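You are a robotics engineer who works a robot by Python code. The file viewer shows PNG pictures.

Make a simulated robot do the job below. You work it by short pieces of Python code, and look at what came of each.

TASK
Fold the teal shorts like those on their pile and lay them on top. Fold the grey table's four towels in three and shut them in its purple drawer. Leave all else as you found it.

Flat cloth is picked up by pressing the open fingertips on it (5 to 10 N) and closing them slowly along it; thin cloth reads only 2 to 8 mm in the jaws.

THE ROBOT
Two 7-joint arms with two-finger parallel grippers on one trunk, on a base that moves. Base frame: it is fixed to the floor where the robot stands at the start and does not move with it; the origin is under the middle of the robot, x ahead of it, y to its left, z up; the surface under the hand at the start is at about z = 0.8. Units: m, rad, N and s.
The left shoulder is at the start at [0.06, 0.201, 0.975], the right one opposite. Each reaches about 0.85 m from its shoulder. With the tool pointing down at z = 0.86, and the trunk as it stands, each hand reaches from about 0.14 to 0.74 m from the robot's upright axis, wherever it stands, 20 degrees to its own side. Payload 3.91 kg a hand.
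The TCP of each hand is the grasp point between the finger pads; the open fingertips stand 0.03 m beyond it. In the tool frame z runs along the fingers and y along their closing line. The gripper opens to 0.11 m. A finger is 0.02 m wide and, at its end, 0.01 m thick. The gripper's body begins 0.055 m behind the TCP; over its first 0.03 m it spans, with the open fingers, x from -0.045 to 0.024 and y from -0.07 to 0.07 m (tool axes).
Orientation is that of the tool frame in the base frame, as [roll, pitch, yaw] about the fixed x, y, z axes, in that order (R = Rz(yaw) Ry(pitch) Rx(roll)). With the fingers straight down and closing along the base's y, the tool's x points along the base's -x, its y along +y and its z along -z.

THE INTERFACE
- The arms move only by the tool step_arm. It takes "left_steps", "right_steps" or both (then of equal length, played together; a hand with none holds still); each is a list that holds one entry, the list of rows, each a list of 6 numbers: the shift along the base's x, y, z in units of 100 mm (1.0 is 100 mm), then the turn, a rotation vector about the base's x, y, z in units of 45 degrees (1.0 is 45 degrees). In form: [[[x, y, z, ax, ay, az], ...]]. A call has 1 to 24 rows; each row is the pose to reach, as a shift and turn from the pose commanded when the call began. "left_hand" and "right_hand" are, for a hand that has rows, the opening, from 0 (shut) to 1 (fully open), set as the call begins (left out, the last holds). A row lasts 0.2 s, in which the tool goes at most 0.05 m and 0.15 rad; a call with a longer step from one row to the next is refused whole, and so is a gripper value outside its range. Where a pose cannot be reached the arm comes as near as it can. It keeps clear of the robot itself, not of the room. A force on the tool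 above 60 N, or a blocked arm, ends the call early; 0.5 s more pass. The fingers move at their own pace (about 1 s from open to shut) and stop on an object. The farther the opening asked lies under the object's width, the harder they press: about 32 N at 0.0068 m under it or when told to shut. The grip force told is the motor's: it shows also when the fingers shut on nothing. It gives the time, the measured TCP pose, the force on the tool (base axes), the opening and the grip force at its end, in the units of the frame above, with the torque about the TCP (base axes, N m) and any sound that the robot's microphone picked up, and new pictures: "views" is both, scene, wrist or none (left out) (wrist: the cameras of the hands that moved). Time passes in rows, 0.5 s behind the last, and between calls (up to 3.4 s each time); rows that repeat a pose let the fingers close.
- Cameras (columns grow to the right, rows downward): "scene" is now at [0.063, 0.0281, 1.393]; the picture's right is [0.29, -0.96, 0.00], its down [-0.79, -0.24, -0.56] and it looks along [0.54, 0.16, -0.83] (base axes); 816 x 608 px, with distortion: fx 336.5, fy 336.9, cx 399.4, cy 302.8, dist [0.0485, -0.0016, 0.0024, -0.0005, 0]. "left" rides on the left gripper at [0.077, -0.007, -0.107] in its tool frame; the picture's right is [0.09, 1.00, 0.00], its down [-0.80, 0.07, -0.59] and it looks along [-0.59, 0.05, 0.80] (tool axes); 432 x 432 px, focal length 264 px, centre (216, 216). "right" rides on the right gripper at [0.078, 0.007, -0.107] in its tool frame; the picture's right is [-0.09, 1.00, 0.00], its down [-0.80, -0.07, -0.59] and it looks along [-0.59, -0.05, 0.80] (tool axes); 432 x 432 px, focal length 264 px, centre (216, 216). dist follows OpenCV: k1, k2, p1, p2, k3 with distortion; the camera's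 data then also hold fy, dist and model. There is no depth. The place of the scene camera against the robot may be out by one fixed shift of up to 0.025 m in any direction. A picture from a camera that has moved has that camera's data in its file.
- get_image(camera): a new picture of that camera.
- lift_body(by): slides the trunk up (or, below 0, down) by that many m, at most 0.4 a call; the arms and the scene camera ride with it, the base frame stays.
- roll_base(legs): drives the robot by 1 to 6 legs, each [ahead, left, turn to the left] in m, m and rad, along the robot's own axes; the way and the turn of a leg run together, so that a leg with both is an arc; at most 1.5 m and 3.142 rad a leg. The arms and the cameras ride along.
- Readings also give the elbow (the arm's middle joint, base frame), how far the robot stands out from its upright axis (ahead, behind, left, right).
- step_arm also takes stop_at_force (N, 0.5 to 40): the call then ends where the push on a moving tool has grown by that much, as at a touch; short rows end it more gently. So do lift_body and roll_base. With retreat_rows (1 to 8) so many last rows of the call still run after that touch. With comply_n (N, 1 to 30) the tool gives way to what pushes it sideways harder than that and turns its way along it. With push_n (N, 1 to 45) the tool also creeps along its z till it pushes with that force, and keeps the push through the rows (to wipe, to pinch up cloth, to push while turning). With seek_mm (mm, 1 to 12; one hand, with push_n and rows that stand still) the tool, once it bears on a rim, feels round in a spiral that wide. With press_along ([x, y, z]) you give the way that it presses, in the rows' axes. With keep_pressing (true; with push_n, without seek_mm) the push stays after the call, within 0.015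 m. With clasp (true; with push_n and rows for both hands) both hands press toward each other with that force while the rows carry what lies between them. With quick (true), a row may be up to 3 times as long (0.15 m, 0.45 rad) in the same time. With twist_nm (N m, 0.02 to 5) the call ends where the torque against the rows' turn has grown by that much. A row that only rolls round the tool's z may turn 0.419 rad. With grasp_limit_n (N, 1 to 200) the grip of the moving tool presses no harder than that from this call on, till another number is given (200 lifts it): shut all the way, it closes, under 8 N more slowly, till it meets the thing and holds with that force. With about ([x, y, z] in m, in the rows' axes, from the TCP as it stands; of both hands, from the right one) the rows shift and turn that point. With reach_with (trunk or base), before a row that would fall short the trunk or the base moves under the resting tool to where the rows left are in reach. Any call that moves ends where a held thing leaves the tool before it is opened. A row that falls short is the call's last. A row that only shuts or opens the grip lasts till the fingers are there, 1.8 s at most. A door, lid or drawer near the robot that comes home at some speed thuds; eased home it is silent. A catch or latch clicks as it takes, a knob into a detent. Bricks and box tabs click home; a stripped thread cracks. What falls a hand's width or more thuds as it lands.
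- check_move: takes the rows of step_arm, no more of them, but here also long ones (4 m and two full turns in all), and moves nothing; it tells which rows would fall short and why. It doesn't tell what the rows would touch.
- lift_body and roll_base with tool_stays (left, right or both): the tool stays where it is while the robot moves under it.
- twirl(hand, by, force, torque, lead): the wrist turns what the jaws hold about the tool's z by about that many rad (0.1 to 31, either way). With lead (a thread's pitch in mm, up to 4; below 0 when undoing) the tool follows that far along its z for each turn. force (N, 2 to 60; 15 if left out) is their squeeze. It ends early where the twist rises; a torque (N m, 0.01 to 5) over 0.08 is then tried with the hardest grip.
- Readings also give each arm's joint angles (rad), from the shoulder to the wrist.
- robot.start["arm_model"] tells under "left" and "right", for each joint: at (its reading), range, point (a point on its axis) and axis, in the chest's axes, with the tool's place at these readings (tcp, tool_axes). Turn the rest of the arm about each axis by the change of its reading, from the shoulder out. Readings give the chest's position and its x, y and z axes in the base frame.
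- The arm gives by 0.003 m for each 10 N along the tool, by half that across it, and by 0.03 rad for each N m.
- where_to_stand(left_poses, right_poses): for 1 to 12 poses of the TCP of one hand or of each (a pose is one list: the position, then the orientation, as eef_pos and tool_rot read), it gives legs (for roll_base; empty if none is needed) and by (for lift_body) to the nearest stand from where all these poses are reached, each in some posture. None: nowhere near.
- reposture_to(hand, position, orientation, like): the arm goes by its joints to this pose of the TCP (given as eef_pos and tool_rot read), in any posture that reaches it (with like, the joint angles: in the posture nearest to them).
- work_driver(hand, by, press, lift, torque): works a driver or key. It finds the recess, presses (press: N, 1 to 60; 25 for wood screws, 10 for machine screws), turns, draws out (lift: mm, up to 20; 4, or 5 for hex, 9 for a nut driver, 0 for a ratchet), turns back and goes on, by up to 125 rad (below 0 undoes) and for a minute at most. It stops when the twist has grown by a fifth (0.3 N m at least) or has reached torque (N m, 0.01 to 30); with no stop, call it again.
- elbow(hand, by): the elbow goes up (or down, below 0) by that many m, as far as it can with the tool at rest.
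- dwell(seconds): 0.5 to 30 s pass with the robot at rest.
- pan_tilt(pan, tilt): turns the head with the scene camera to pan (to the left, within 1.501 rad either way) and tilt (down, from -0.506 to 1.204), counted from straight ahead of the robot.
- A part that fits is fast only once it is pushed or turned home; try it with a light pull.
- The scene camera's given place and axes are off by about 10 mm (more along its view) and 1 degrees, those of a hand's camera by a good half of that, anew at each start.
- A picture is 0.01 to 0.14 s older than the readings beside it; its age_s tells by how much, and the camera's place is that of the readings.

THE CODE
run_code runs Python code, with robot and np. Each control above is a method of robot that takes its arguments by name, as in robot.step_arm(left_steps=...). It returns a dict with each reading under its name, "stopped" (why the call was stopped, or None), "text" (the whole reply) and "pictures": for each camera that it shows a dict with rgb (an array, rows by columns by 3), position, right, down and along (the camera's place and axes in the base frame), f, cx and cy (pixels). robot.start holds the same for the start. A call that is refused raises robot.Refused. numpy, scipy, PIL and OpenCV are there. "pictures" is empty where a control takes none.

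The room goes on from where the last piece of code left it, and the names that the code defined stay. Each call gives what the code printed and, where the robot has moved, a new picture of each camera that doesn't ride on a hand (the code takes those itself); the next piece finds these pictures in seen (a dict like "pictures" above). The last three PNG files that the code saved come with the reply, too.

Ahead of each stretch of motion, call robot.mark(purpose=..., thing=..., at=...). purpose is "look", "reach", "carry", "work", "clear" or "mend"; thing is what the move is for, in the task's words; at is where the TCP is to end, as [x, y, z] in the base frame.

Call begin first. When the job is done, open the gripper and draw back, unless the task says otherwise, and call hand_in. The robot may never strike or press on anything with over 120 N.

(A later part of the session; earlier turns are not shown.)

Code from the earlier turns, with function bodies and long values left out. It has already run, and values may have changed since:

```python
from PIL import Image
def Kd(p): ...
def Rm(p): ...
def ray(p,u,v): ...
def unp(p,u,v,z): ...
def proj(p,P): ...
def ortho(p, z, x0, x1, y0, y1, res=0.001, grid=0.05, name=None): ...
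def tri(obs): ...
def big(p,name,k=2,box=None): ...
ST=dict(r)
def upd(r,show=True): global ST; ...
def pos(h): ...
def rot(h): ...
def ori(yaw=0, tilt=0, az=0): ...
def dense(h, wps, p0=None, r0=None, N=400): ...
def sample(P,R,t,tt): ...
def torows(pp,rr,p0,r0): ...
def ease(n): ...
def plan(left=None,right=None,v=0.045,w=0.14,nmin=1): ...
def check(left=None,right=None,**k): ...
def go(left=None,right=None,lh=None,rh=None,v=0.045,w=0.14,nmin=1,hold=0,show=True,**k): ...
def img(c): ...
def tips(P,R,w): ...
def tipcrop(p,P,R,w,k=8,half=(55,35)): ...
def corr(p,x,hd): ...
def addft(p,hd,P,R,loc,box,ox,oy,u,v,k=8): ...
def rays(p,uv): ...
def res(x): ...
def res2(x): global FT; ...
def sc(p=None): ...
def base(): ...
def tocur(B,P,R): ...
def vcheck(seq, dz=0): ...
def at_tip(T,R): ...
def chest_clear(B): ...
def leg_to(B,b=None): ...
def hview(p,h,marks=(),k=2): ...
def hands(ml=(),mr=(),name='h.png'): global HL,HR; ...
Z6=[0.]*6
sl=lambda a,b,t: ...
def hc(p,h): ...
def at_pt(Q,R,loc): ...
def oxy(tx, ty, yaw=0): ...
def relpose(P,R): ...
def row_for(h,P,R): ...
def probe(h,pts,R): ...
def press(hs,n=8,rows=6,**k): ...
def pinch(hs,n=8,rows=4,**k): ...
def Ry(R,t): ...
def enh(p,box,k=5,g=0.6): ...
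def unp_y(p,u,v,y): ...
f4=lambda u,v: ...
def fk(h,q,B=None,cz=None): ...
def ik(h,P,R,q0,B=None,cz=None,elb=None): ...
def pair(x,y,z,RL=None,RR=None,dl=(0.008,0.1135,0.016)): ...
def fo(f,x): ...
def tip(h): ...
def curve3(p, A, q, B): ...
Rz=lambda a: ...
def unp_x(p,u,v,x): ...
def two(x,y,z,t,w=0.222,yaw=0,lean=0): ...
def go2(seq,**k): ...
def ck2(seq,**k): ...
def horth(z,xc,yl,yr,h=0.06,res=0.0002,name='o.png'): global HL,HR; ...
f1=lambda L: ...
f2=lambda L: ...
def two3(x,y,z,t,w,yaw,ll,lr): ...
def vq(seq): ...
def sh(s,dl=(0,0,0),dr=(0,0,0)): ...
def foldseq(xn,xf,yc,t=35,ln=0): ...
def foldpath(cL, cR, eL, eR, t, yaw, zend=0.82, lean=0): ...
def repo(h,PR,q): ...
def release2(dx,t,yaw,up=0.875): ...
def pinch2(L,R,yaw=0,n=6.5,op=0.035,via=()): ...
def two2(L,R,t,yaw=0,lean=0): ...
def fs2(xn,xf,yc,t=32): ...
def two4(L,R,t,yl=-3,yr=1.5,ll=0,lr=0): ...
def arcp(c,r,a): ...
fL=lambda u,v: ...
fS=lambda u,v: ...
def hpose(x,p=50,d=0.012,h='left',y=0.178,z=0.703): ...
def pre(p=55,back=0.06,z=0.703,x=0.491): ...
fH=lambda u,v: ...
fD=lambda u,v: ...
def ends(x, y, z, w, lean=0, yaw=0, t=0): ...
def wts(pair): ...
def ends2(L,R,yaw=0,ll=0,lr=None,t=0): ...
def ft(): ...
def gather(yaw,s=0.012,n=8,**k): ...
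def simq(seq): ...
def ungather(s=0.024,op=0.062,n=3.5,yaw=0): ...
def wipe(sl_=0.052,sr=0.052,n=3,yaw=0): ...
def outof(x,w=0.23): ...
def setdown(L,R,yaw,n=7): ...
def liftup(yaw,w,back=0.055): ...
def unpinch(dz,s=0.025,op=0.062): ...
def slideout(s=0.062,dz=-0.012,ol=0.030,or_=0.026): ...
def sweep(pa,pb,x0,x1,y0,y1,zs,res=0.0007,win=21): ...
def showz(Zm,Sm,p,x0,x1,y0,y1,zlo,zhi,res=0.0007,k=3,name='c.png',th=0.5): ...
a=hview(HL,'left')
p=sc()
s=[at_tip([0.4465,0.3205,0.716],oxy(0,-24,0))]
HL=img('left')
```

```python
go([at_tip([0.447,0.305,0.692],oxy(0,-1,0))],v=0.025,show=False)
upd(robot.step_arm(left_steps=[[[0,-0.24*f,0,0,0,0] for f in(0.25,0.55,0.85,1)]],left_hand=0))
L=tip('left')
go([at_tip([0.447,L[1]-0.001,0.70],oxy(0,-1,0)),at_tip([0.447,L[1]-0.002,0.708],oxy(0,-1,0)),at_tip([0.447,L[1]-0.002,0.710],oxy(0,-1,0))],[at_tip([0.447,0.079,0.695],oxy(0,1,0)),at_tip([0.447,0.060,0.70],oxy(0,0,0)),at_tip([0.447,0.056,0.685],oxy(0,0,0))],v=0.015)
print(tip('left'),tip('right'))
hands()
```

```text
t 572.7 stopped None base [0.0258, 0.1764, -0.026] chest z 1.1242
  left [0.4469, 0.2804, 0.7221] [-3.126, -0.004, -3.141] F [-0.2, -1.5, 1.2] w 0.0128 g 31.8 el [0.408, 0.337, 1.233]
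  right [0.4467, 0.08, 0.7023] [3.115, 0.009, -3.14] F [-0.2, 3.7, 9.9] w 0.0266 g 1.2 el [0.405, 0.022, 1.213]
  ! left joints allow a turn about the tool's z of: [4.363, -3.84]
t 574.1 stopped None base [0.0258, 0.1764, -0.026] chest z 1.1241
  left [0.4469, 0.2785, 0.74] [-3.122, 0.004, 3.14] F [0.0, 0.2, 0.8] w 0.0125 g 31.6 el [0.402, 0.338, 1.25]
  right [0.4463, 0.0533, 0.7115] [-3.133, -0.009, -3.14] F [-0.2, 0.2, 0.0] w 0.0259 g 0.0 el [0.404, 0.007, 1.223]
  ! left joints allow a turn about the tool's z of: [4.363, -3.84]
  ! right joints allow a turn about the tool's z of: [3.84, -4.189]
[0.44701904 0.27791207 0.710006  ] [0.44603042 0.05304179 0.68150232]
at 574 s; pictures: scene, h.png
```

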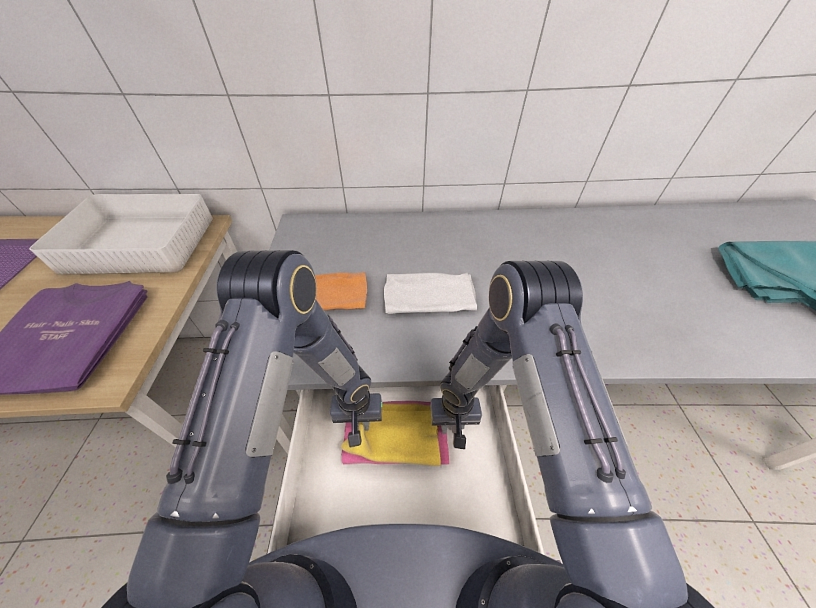

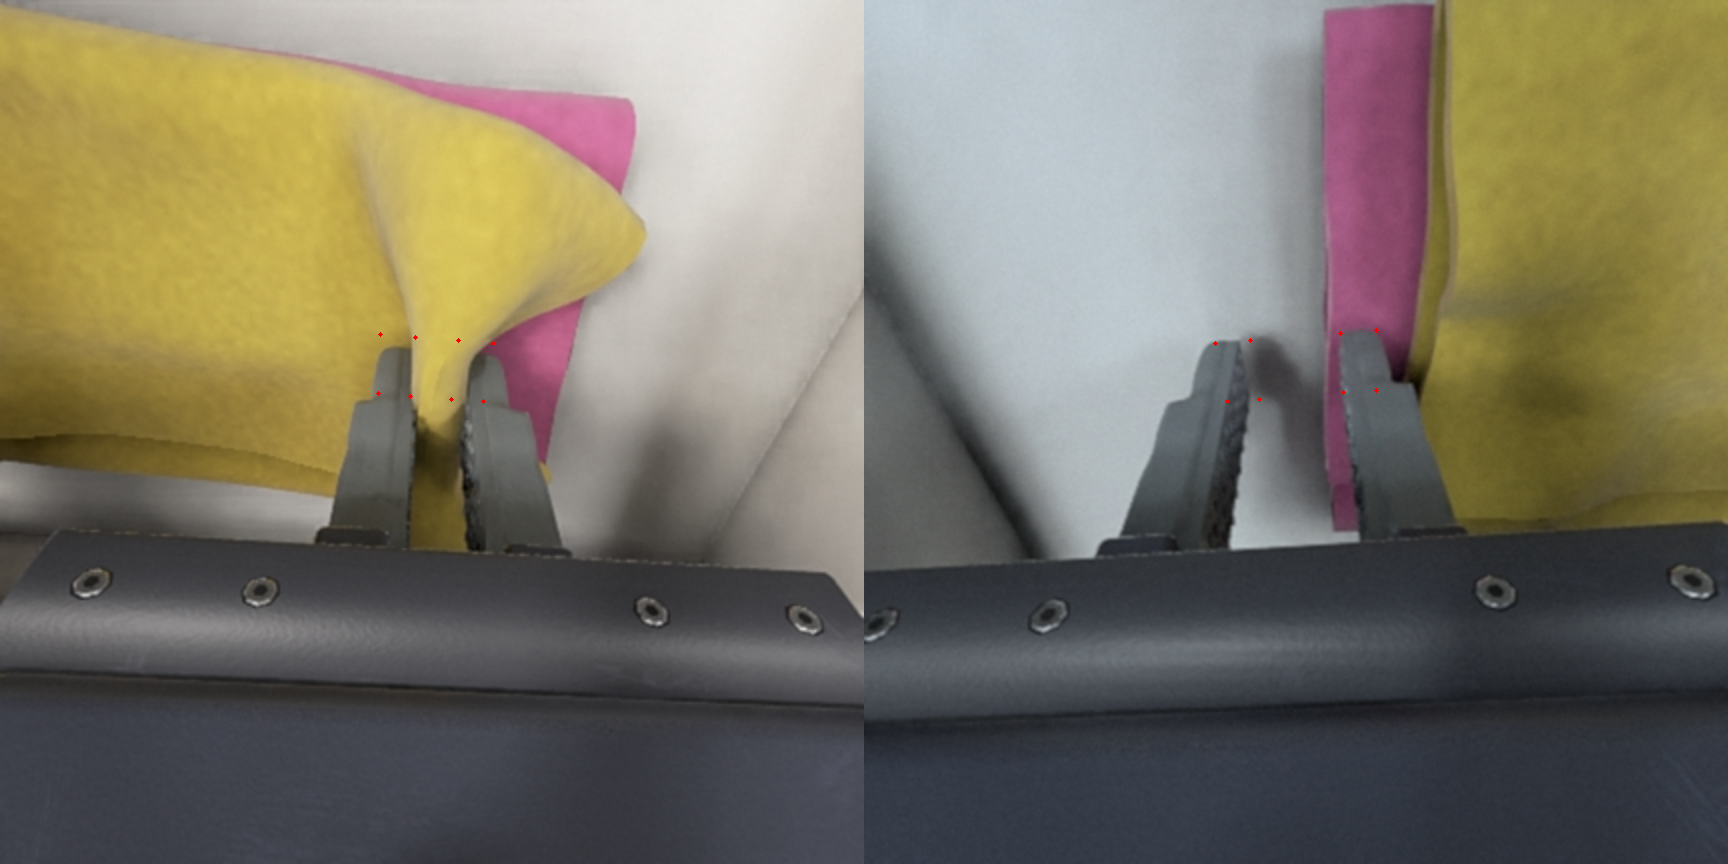

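```python
upd(robot.step_arm(right_steps=[[[0,0.035,-0.07,0,0,0]]]),False)
fr=[0,0,0,0.08,0.25,0.5,0.75,0.93,1]
r=upd(robot.step_arm(right_steps=[[[0,-0.36*f,0,0,0,0] for f in fr]],push_n=5,press_along=[0,0,-1]))
print(tip('left'),tip('right'))
hands(); p=sc(); big(p,'s.png',5,(260,350,560,530))
```

```text
t 576.9 stopped None base [0.0258, 0.1764, -0.026] chest z 1.1241
  left [0.4468, 0.2786, 0.7397] [-3.122, 0.004, 3.14] F [0.1, 0.5, 0.8] w 0.0125 g 31.5 el [0.402, 0.338, 1.25]
  right [0.4465, 0.0218, 0.6977] [-3.138, -0.007, -3.14] F [-0.3, 2.3, 4.1] w 0.0262 g 0.9 el [0.408, -0.017, 1.211]
  ! right joints allow a turn about the tool's z of: [4.014, -4.189]
[0.44691904 0.27801207 0.709706  ] [0.44629017 0.02169189 0.66770093]
at 577 s; pictures: scene, h.png, s.png
```

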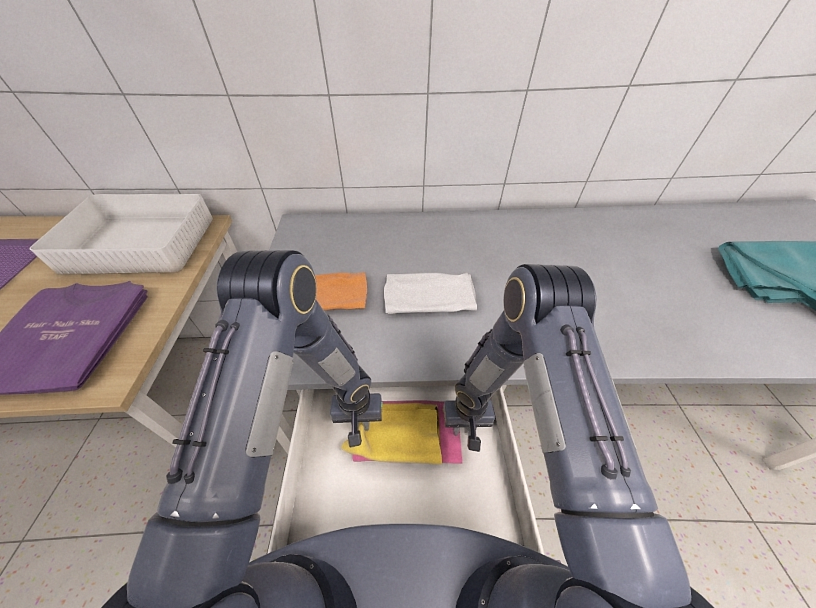

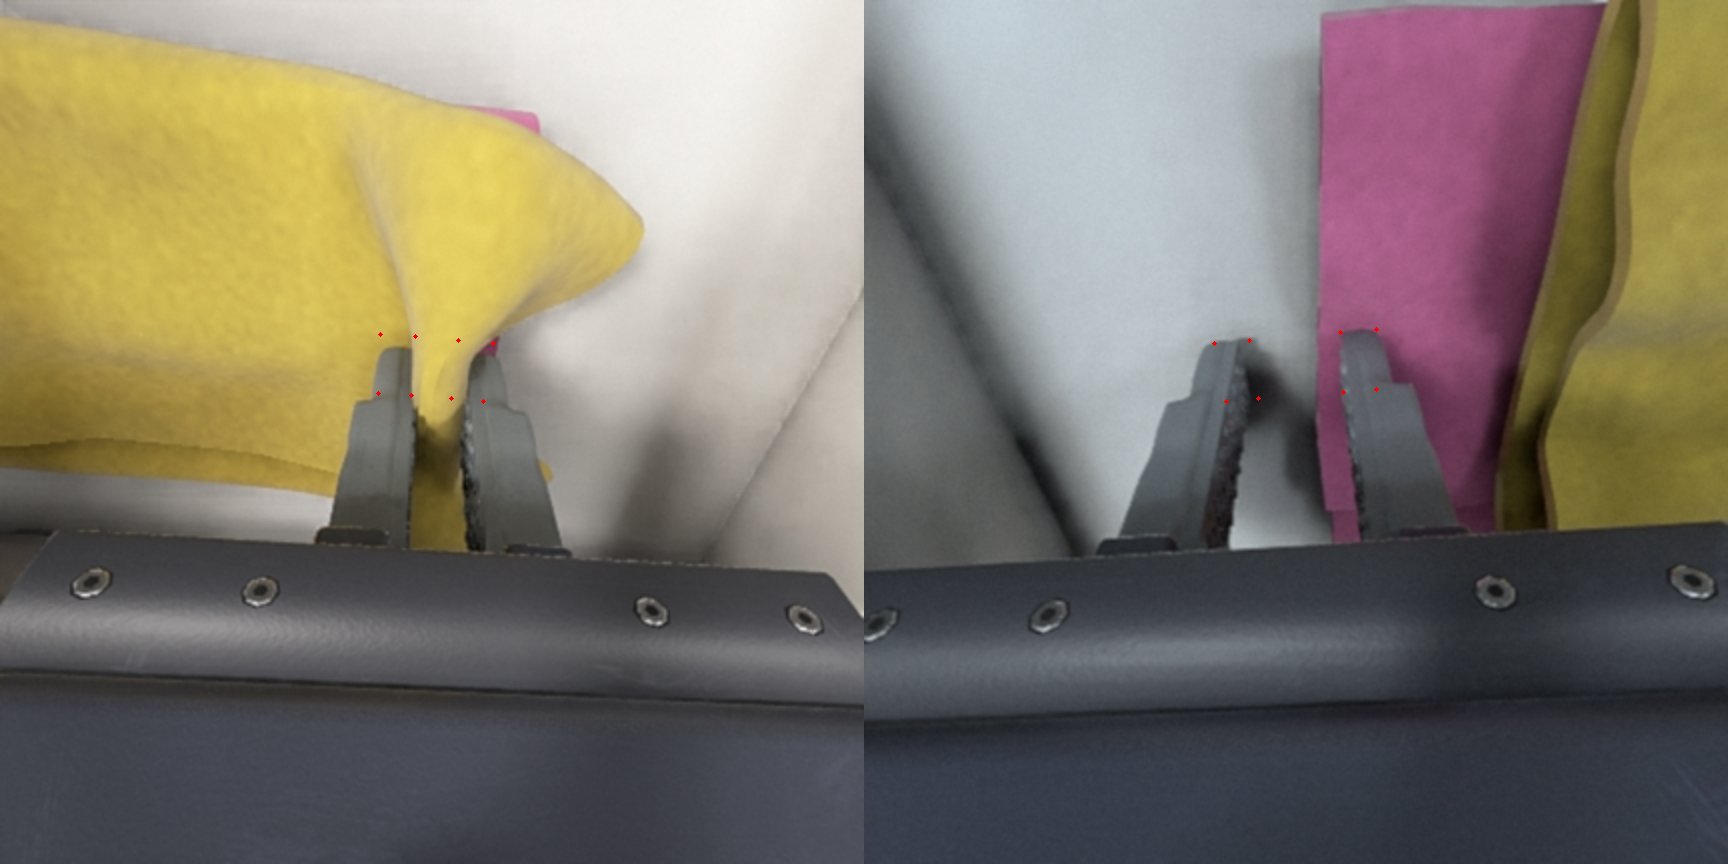

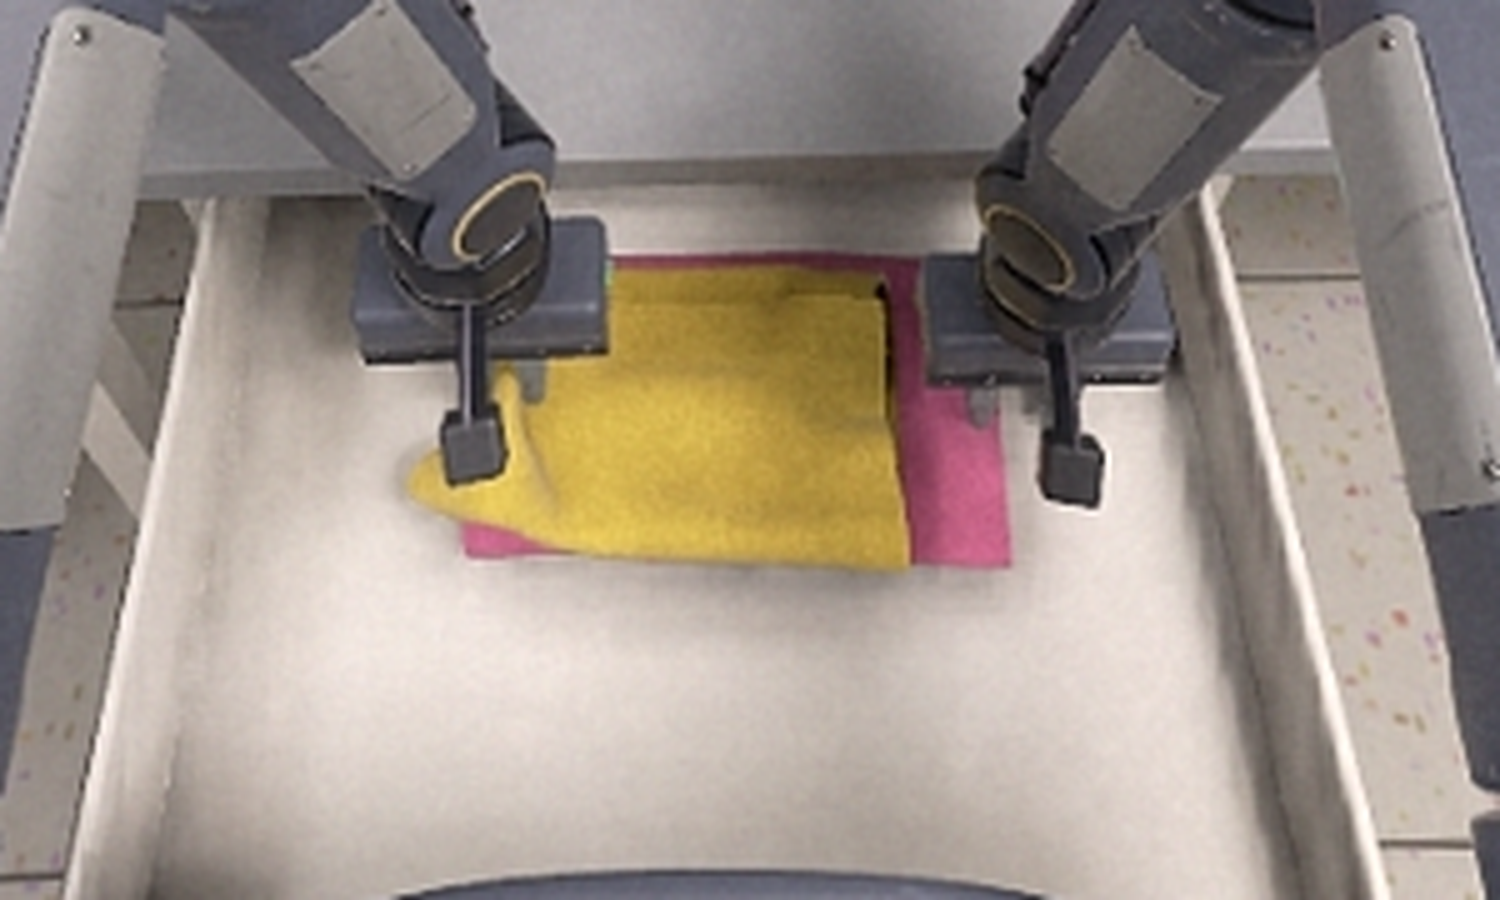

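```python
fr=[0.02,0.1,0.25,0.45,0.65,0.82,0.95,1]; fz=[0,0,0.15,0.4,0.65,0.85,1,1]
upd(robot.step_arm(left_steps=[[[0,0.7*f,-0.27*g,0,0,0] for f,g in zip(fr,fz)]],left_hand=0.036/0.11))
print(tip('left'),tip('right'))
hands(); p=sc(); big(p,'s.png',5,(260,350,560,530))
```

```text
t 579.0 stopped None base [0.0258, 0.1764, -0.026] chest z 1.1241
  left [0.4468, 0.3489, 0.713] [-3.121, 0.002, 3.14] F [0.3, 0.2, 1.6] w 0.0358 g 0.1 el [0.413, 0.389, 1.227]
  right [0.4465, 0.0217, 0.6977] [-3.138, -0.007, -3.14] F [-0.3, 1.9, 3.9] w 0.0262 g 1.2 el [0.408, -0.017, 1.211]
  ! left joints allow a turn about the tool's z of: [4.189, -4.014]
[0.446859   0.34828217 0.68300642] [0.44629017 0.02159189 0.66770093]
at 579 s; pictures: scene, h.png, s.png
```

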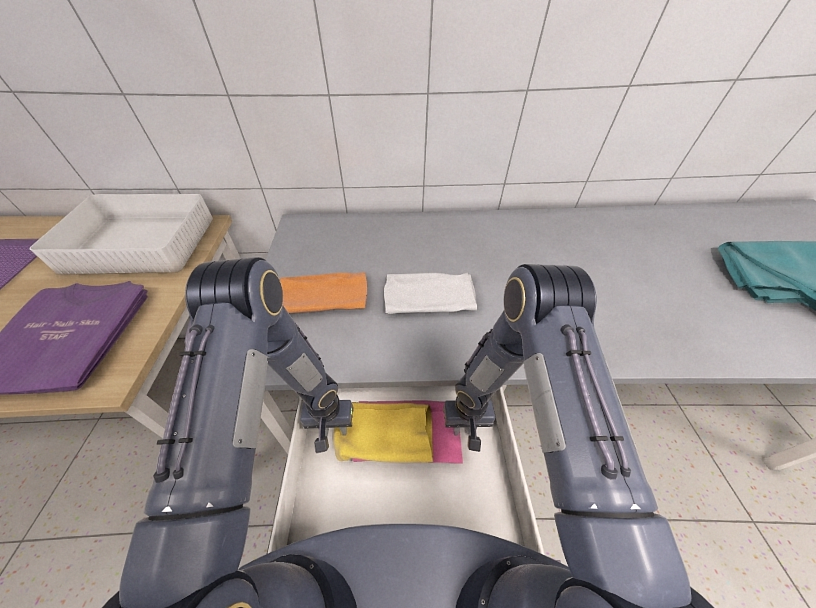

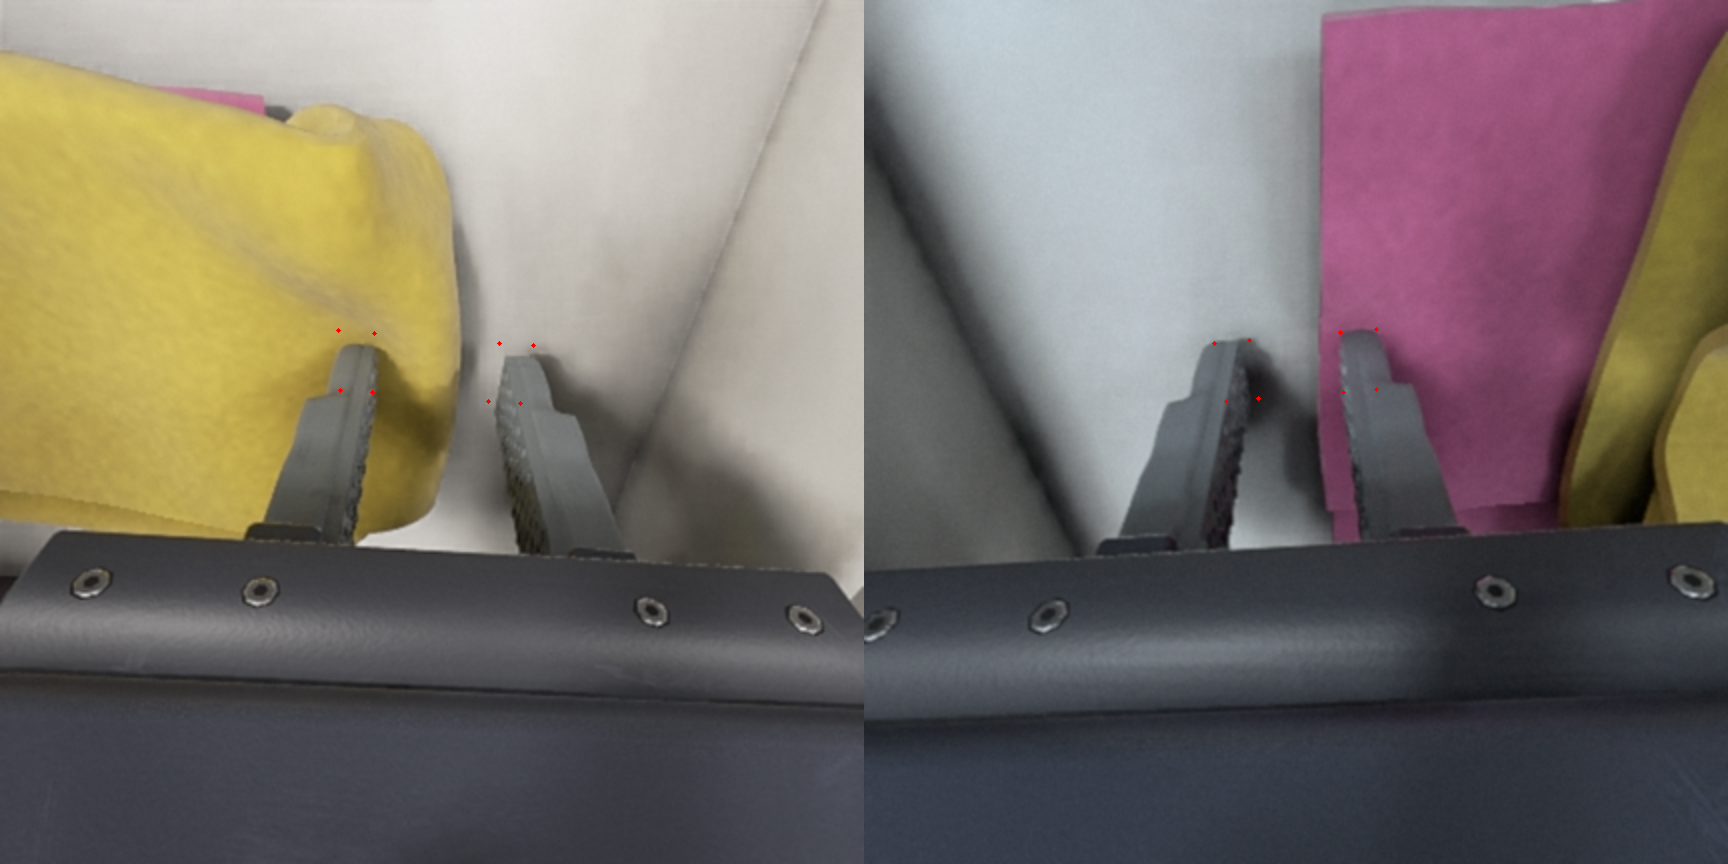

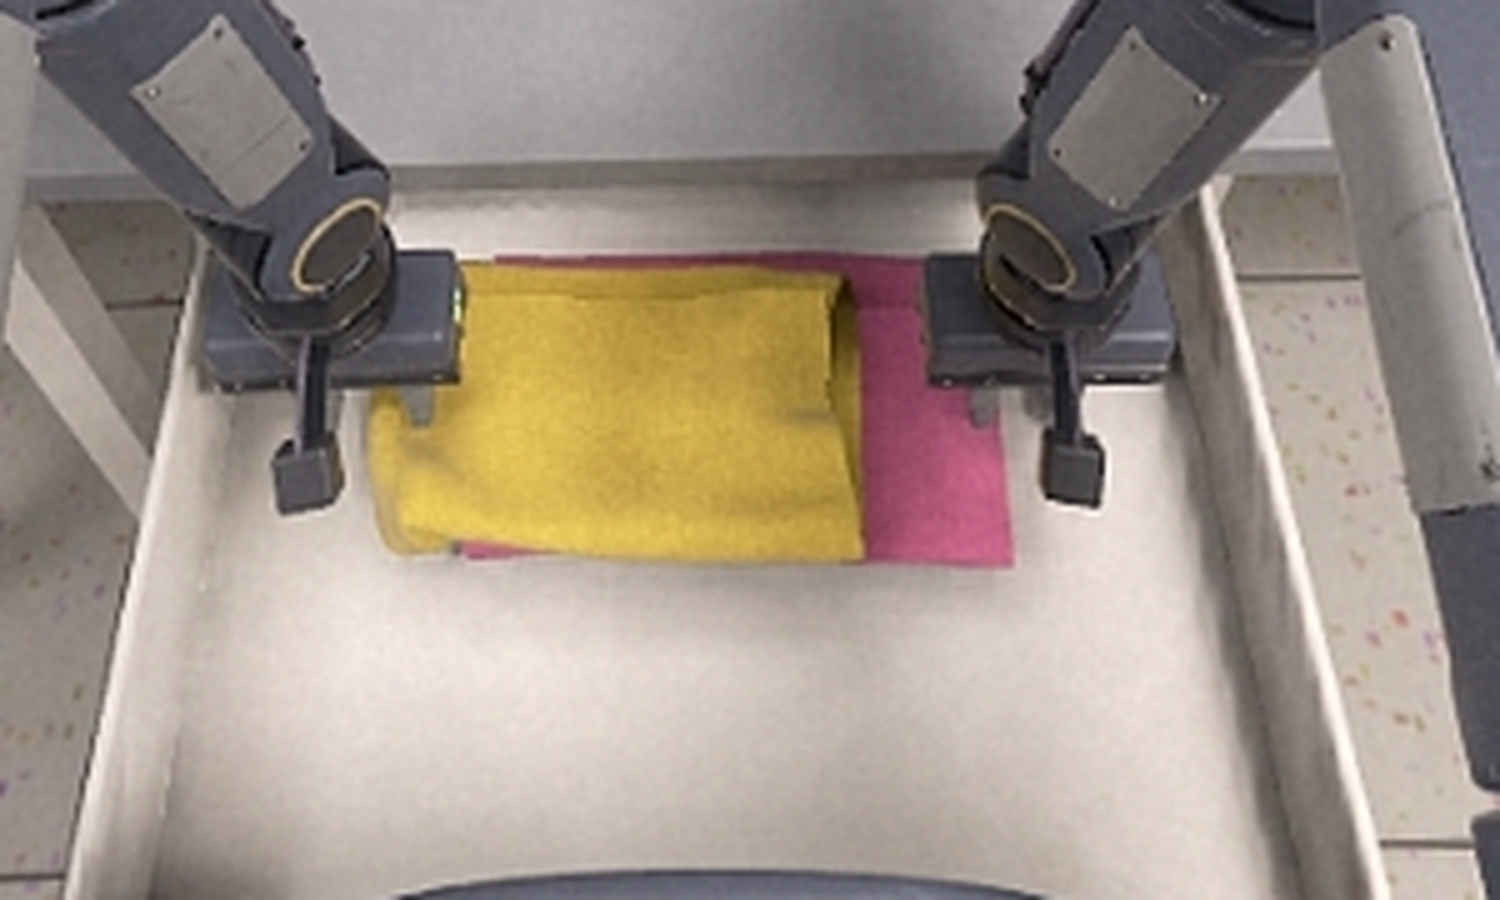

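```python
go([at_tip([0.447,0.345,0.70],oxy(0,-1,0)),at_tip([0.447,0.345,0.735],oxy(0,-3,0))],v=0.02)
HL=img('left'); YA=hc(HL,'left'); Image.fromarray(np.hstack([hview(HL,'left'),ortho(YA,0.68,0.35,0.5228,0.24,0.41,0.0002,0.01)[:864]])).save('h.png'); print(tip('left'))
p=sc(); ortho(p,0.68,0.3,0.6,-0.05,0.42,0.0004,0.05,'c.png');
```

```text
t 580.1 stopped None base [0.0258, 0.1764, -0.026] chest z 1.1251
  left [0.4467, 0.3471, 0.7647] [-3.093, 0.004, 3.142] F [0.4, 0.9, 0.7] w 0.0355 g 0.0 el [0.393, 0.42, 1.272]
  right [0.4465, 0.0216, 0.6977] [-3.136, -0.007, -3.14] F [-0.3, 2.0, 4.1] w 0.0262 g 0.8 el [0.409, -0.017, 1.211]
  ! left joints allow a turn about the tool's z of: [4.189, -4.014]
[0.44682045 0.34564284 0.73473565]
at 580 s; pictures: scene, h.png, c.png
```

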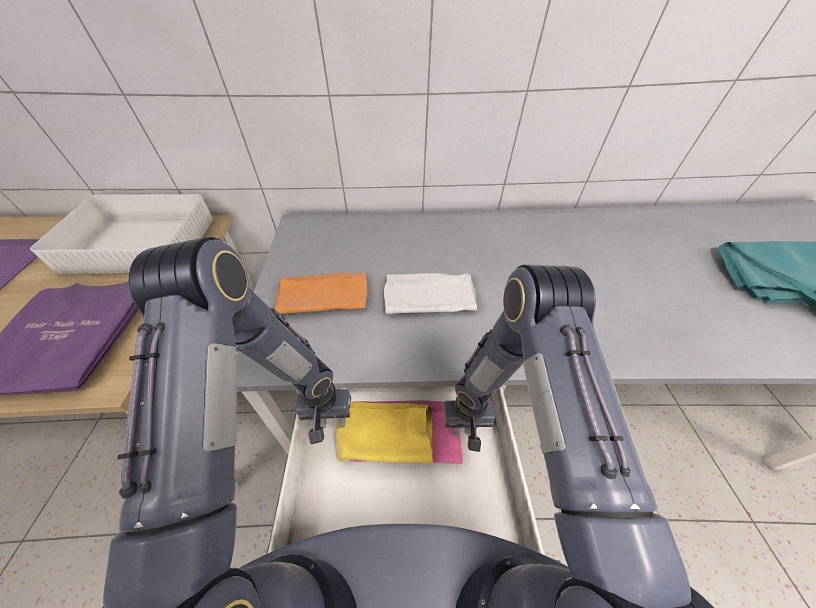

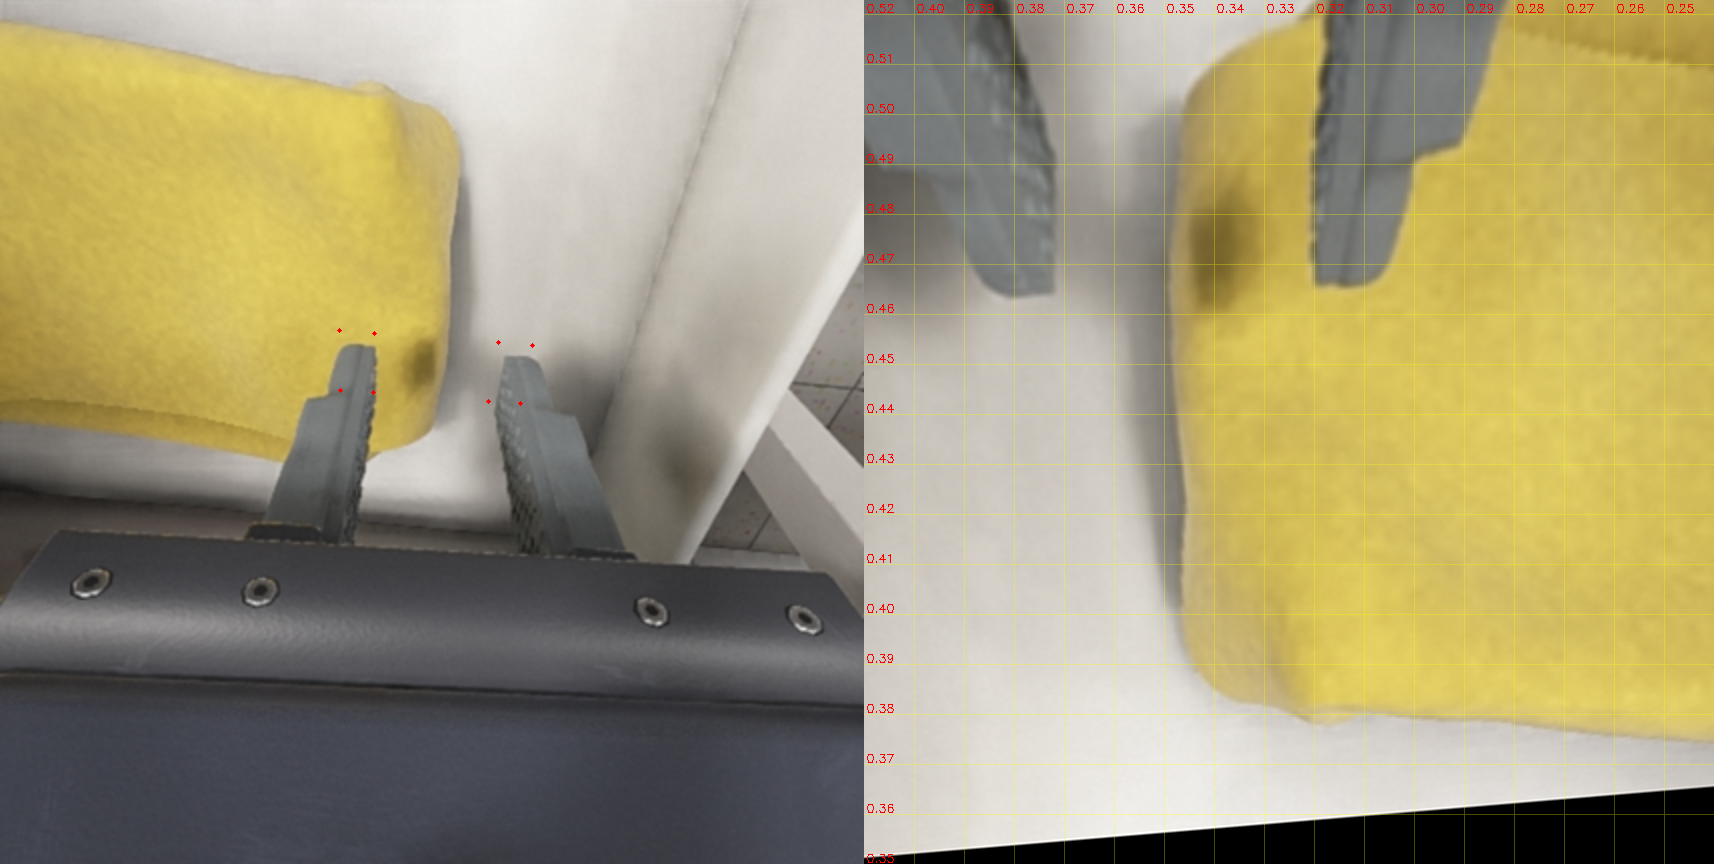

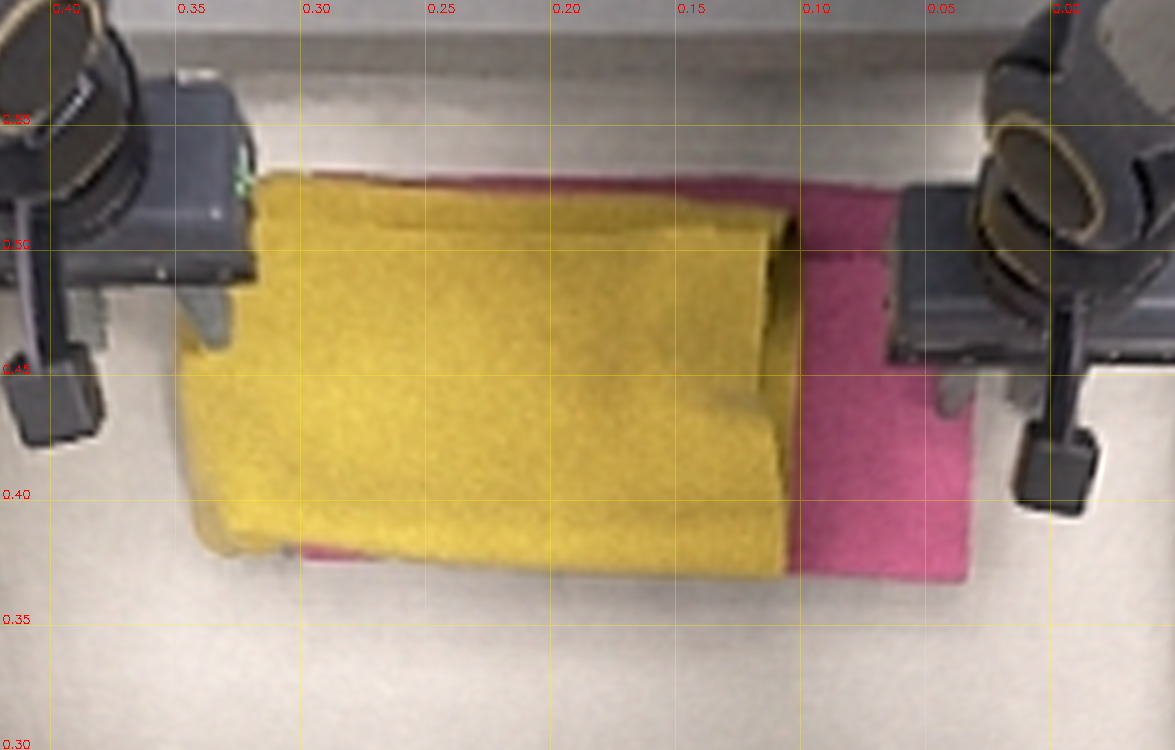

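```python
robot.mark(purpose='mend',thing='yellow towel',at=[0.447,0.155,0.71])
s=[at_tip([0.447,0.27,0.735],oxy(0,-9,0)),at_tip([0.447,0.21,0.712],oxy(0,-14,0)),at_tip([0.447,0.205,0.688],oxy(0,-15,0))]
check(s); go(s,lh=0,v=0.035,show=False)
press(['right'],7,2,keep_pressing=True)
fr=[0,0,0.05,0.2,0.45,0.7,0.9,1]
r=upd(robot.step_arm(left_steps=[[[0,-0.3*f,0,0,0,0] for f in fr]],push_n=4,press_along=[0,0,-1]))
print(tip('left'),tip('right'))
hands(); p=sc(); ortho(p,0.68,0.3,0.6,-0.05,0.42,0.0004,0.05,'c.png');
```

```text
n 5 every row is in reach
t 582.7 stopped None base [0.0258, 0.1764, -0.026] chest z 1.1252
  left [0.4474, 0.2123, 0.717] [-2.878, 0.002, -3.14] F [0.1, 0.4, 1.3] w 0.0 g 25.2 el [0.418, 0.372, 1.208]
  right [0.4466, 0.0213, 0.697] [-3.138, -0.007, -3.14] F [-0.6, 2.5, 5.8] w 0.0262 g 0.6 el [0.409, -0.017, 1.21]
  ! right joints allow a turn about the tool's z of: [4.014, -4.189]
t 584.6 stopped None base [0.0258, 0.1764, -0.026] chest z 1.1252
  left [0.4469, 0.1821, 0.714] [-2.882, 0.002, -3.14] F [0.6, 1.9, 1.9] w 0.0 g 25.0 el [0.417, 0.344, 1.204]
  right [0.4466, 0.0214, 0.6966] [-3.138, -0.007, -3.14] F [-0.7, 0.9, 7.3] w 0.0259 g 0.4 el [0.409, -0.017, 1.21]
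  ! left joints allow a turn about the tool's z of: [4.363, -3.84]
[0.44697025 0.1743995  0.68500522] [0.44639017 0.02129189 0.66660093]
at 585 s; pictures: scene, h.png, c.png
```

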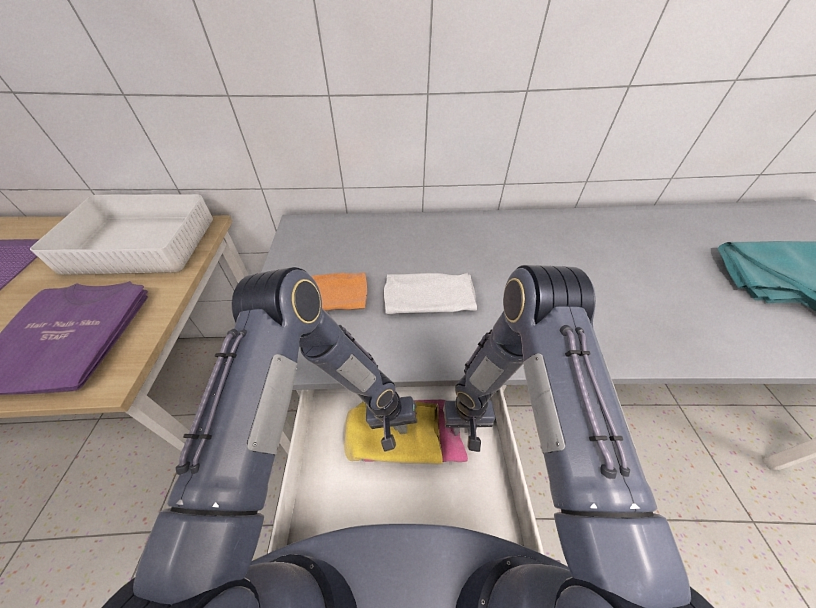

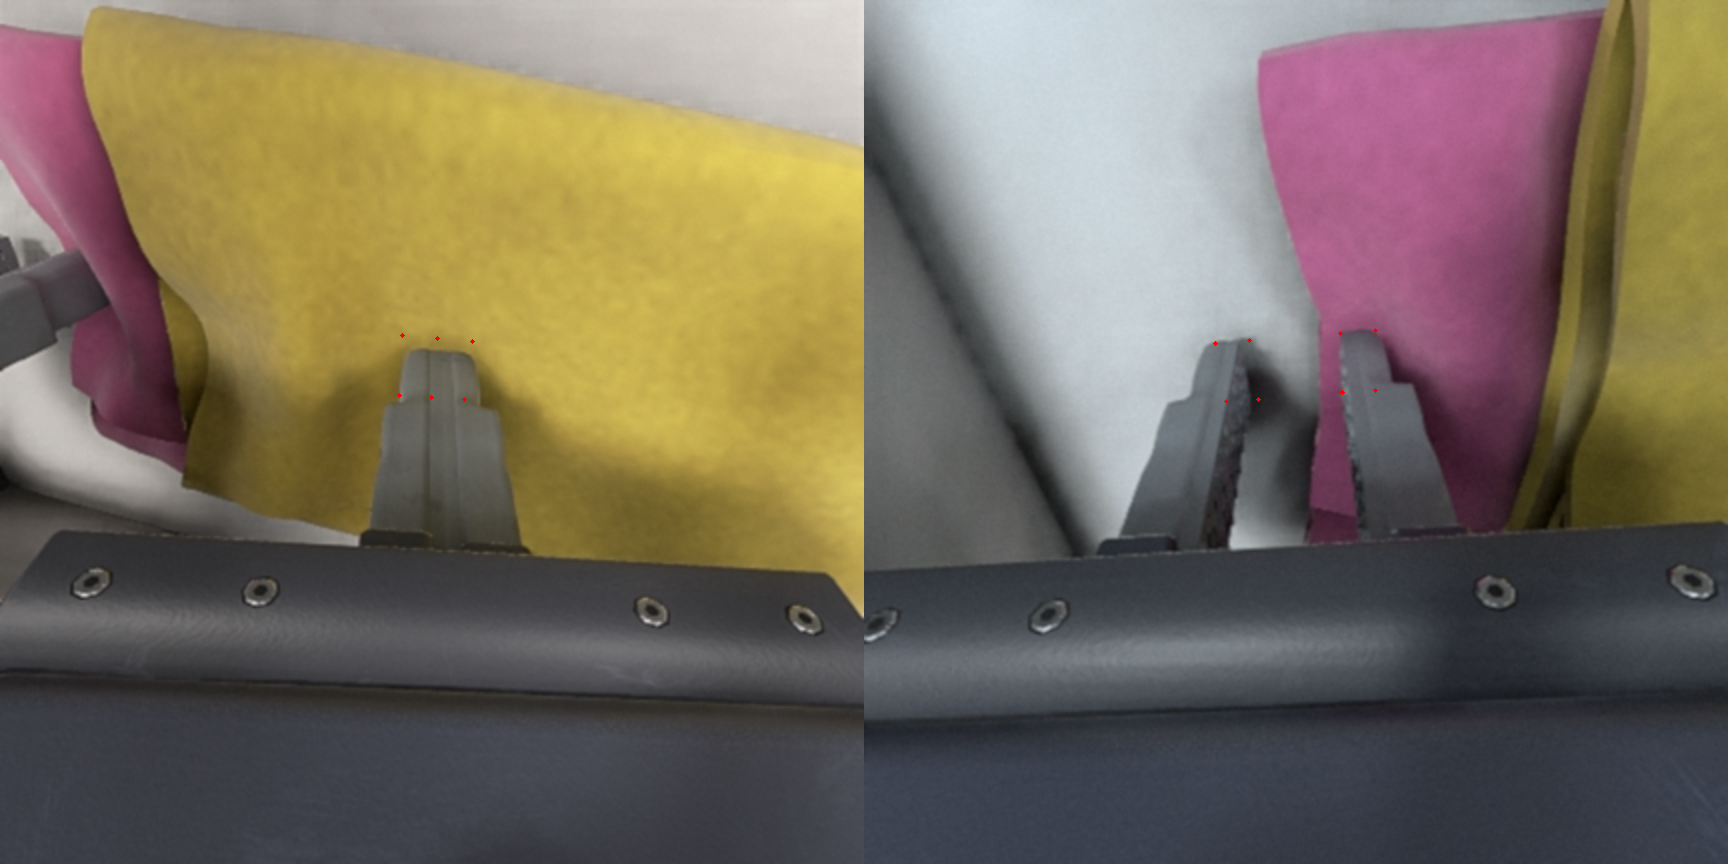

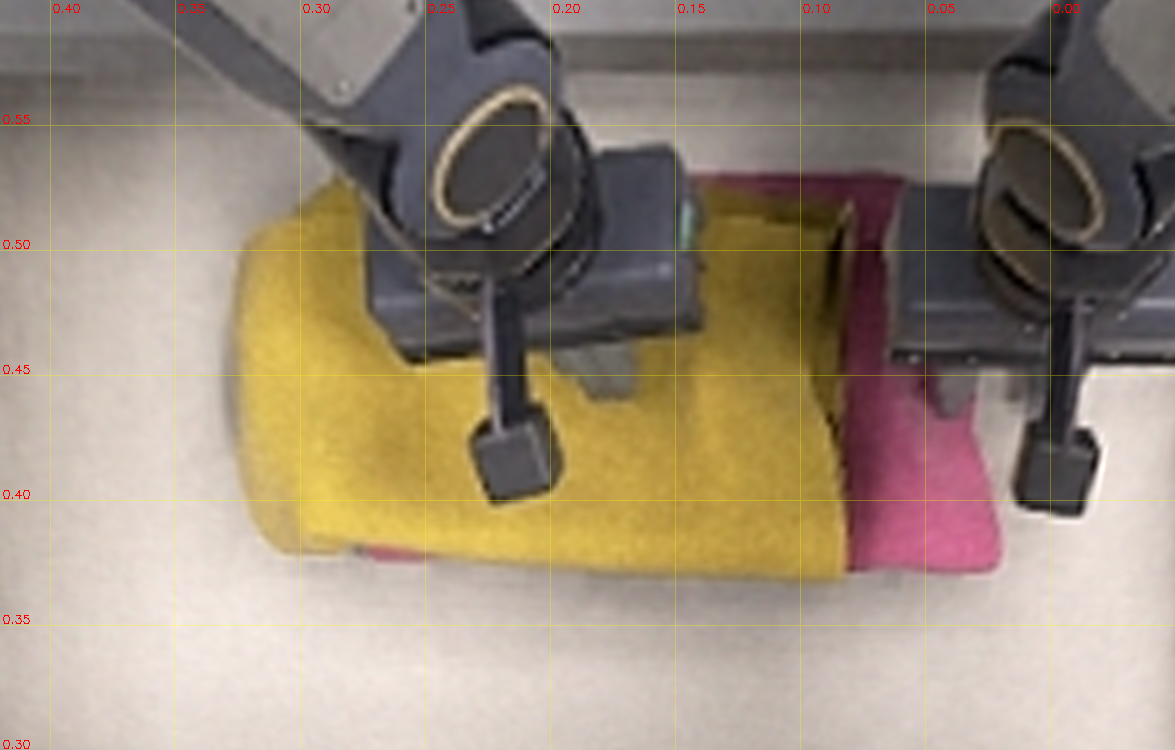

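```python
fr=[0,0.1,0.35,0.65,0.9,1]
r=upd(robot.step_arm(left_steps=[[[0,0.17*f,0,0,0,0] for f in fr]],right_steps=[[[0,-0.12*f,0,0,0,0] for f in fr]],push_n=4.5,press_along=[0,0,-1]))
go([at_tip([0.447,tip('left')[1]+0.003,0.715],oxy(0,-13,0)),at_tip([0.447,0.26,0.738],oxy(0,-5,0)),at_tip([0.447,0.31,0.735],oxy(0,0,0))],lh=0.064/0.11,v=0.035)
print(tip('left'),tip('right'))
hands(); YB=hc(HL,'left'); p=sc(); ortho(p,0.68,0.3,0.6,-0.05,0.42,0.0004,0.05,'c.png'); ortho(YB,0.68,0.35,0.53,0.2,0.41,0.0002,0.01,'o.png');
```

```text
t 586.3 stopped None base [0.0258, 0.1764, -0.026] chest z 1.1252
  left [0.4469, 0.1995, 0.7116] [-2.878, 0.002, -3.14] F [-0.1, -0.9, 2.9] w 0.0 g 25.4 el [0.419, 0.359, 1.203]
  right [0.4465, 0.0091, 0.6974] [-3.138, -0.007, -3.14] F [-0.1, 2.1, 4.6] w 0.0262 g 0.7 el [0.409, -0.027, 1.211]
  ! left joints allow a turn about the tool's z of: [4.363, -4.014]
  ! right joints allow a turn about the tool's z of: [4.014, -4.189]
t 588.1 stopped None base [0.0258, 0.1764, -0.026] chest z 1.1252
  left [0.4473, 0.3101, 0.7644] [3.138, 0.0, -3.14] F [0.2, 0.9, 0.9] w 0.0637 g 0.1 el [0.394, 0.362, 1.274]
  right [0.4465, 0.0089, 0.6974] [-3.136, -0.007, -3.14] F [-0.5, 1.5, 4.6] w 0.0262 g 0.2 el [0.409, -0.027, 1.211]
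  ! left joints allow a turn about the tool's z of: [4.189, -3.84]
[0.44729983 0.31020778 0.73440019] [0.44629027 0.00873189 0.6674012 ]
at 588 s; pictures: scene, h.png, c.png, o.png
```

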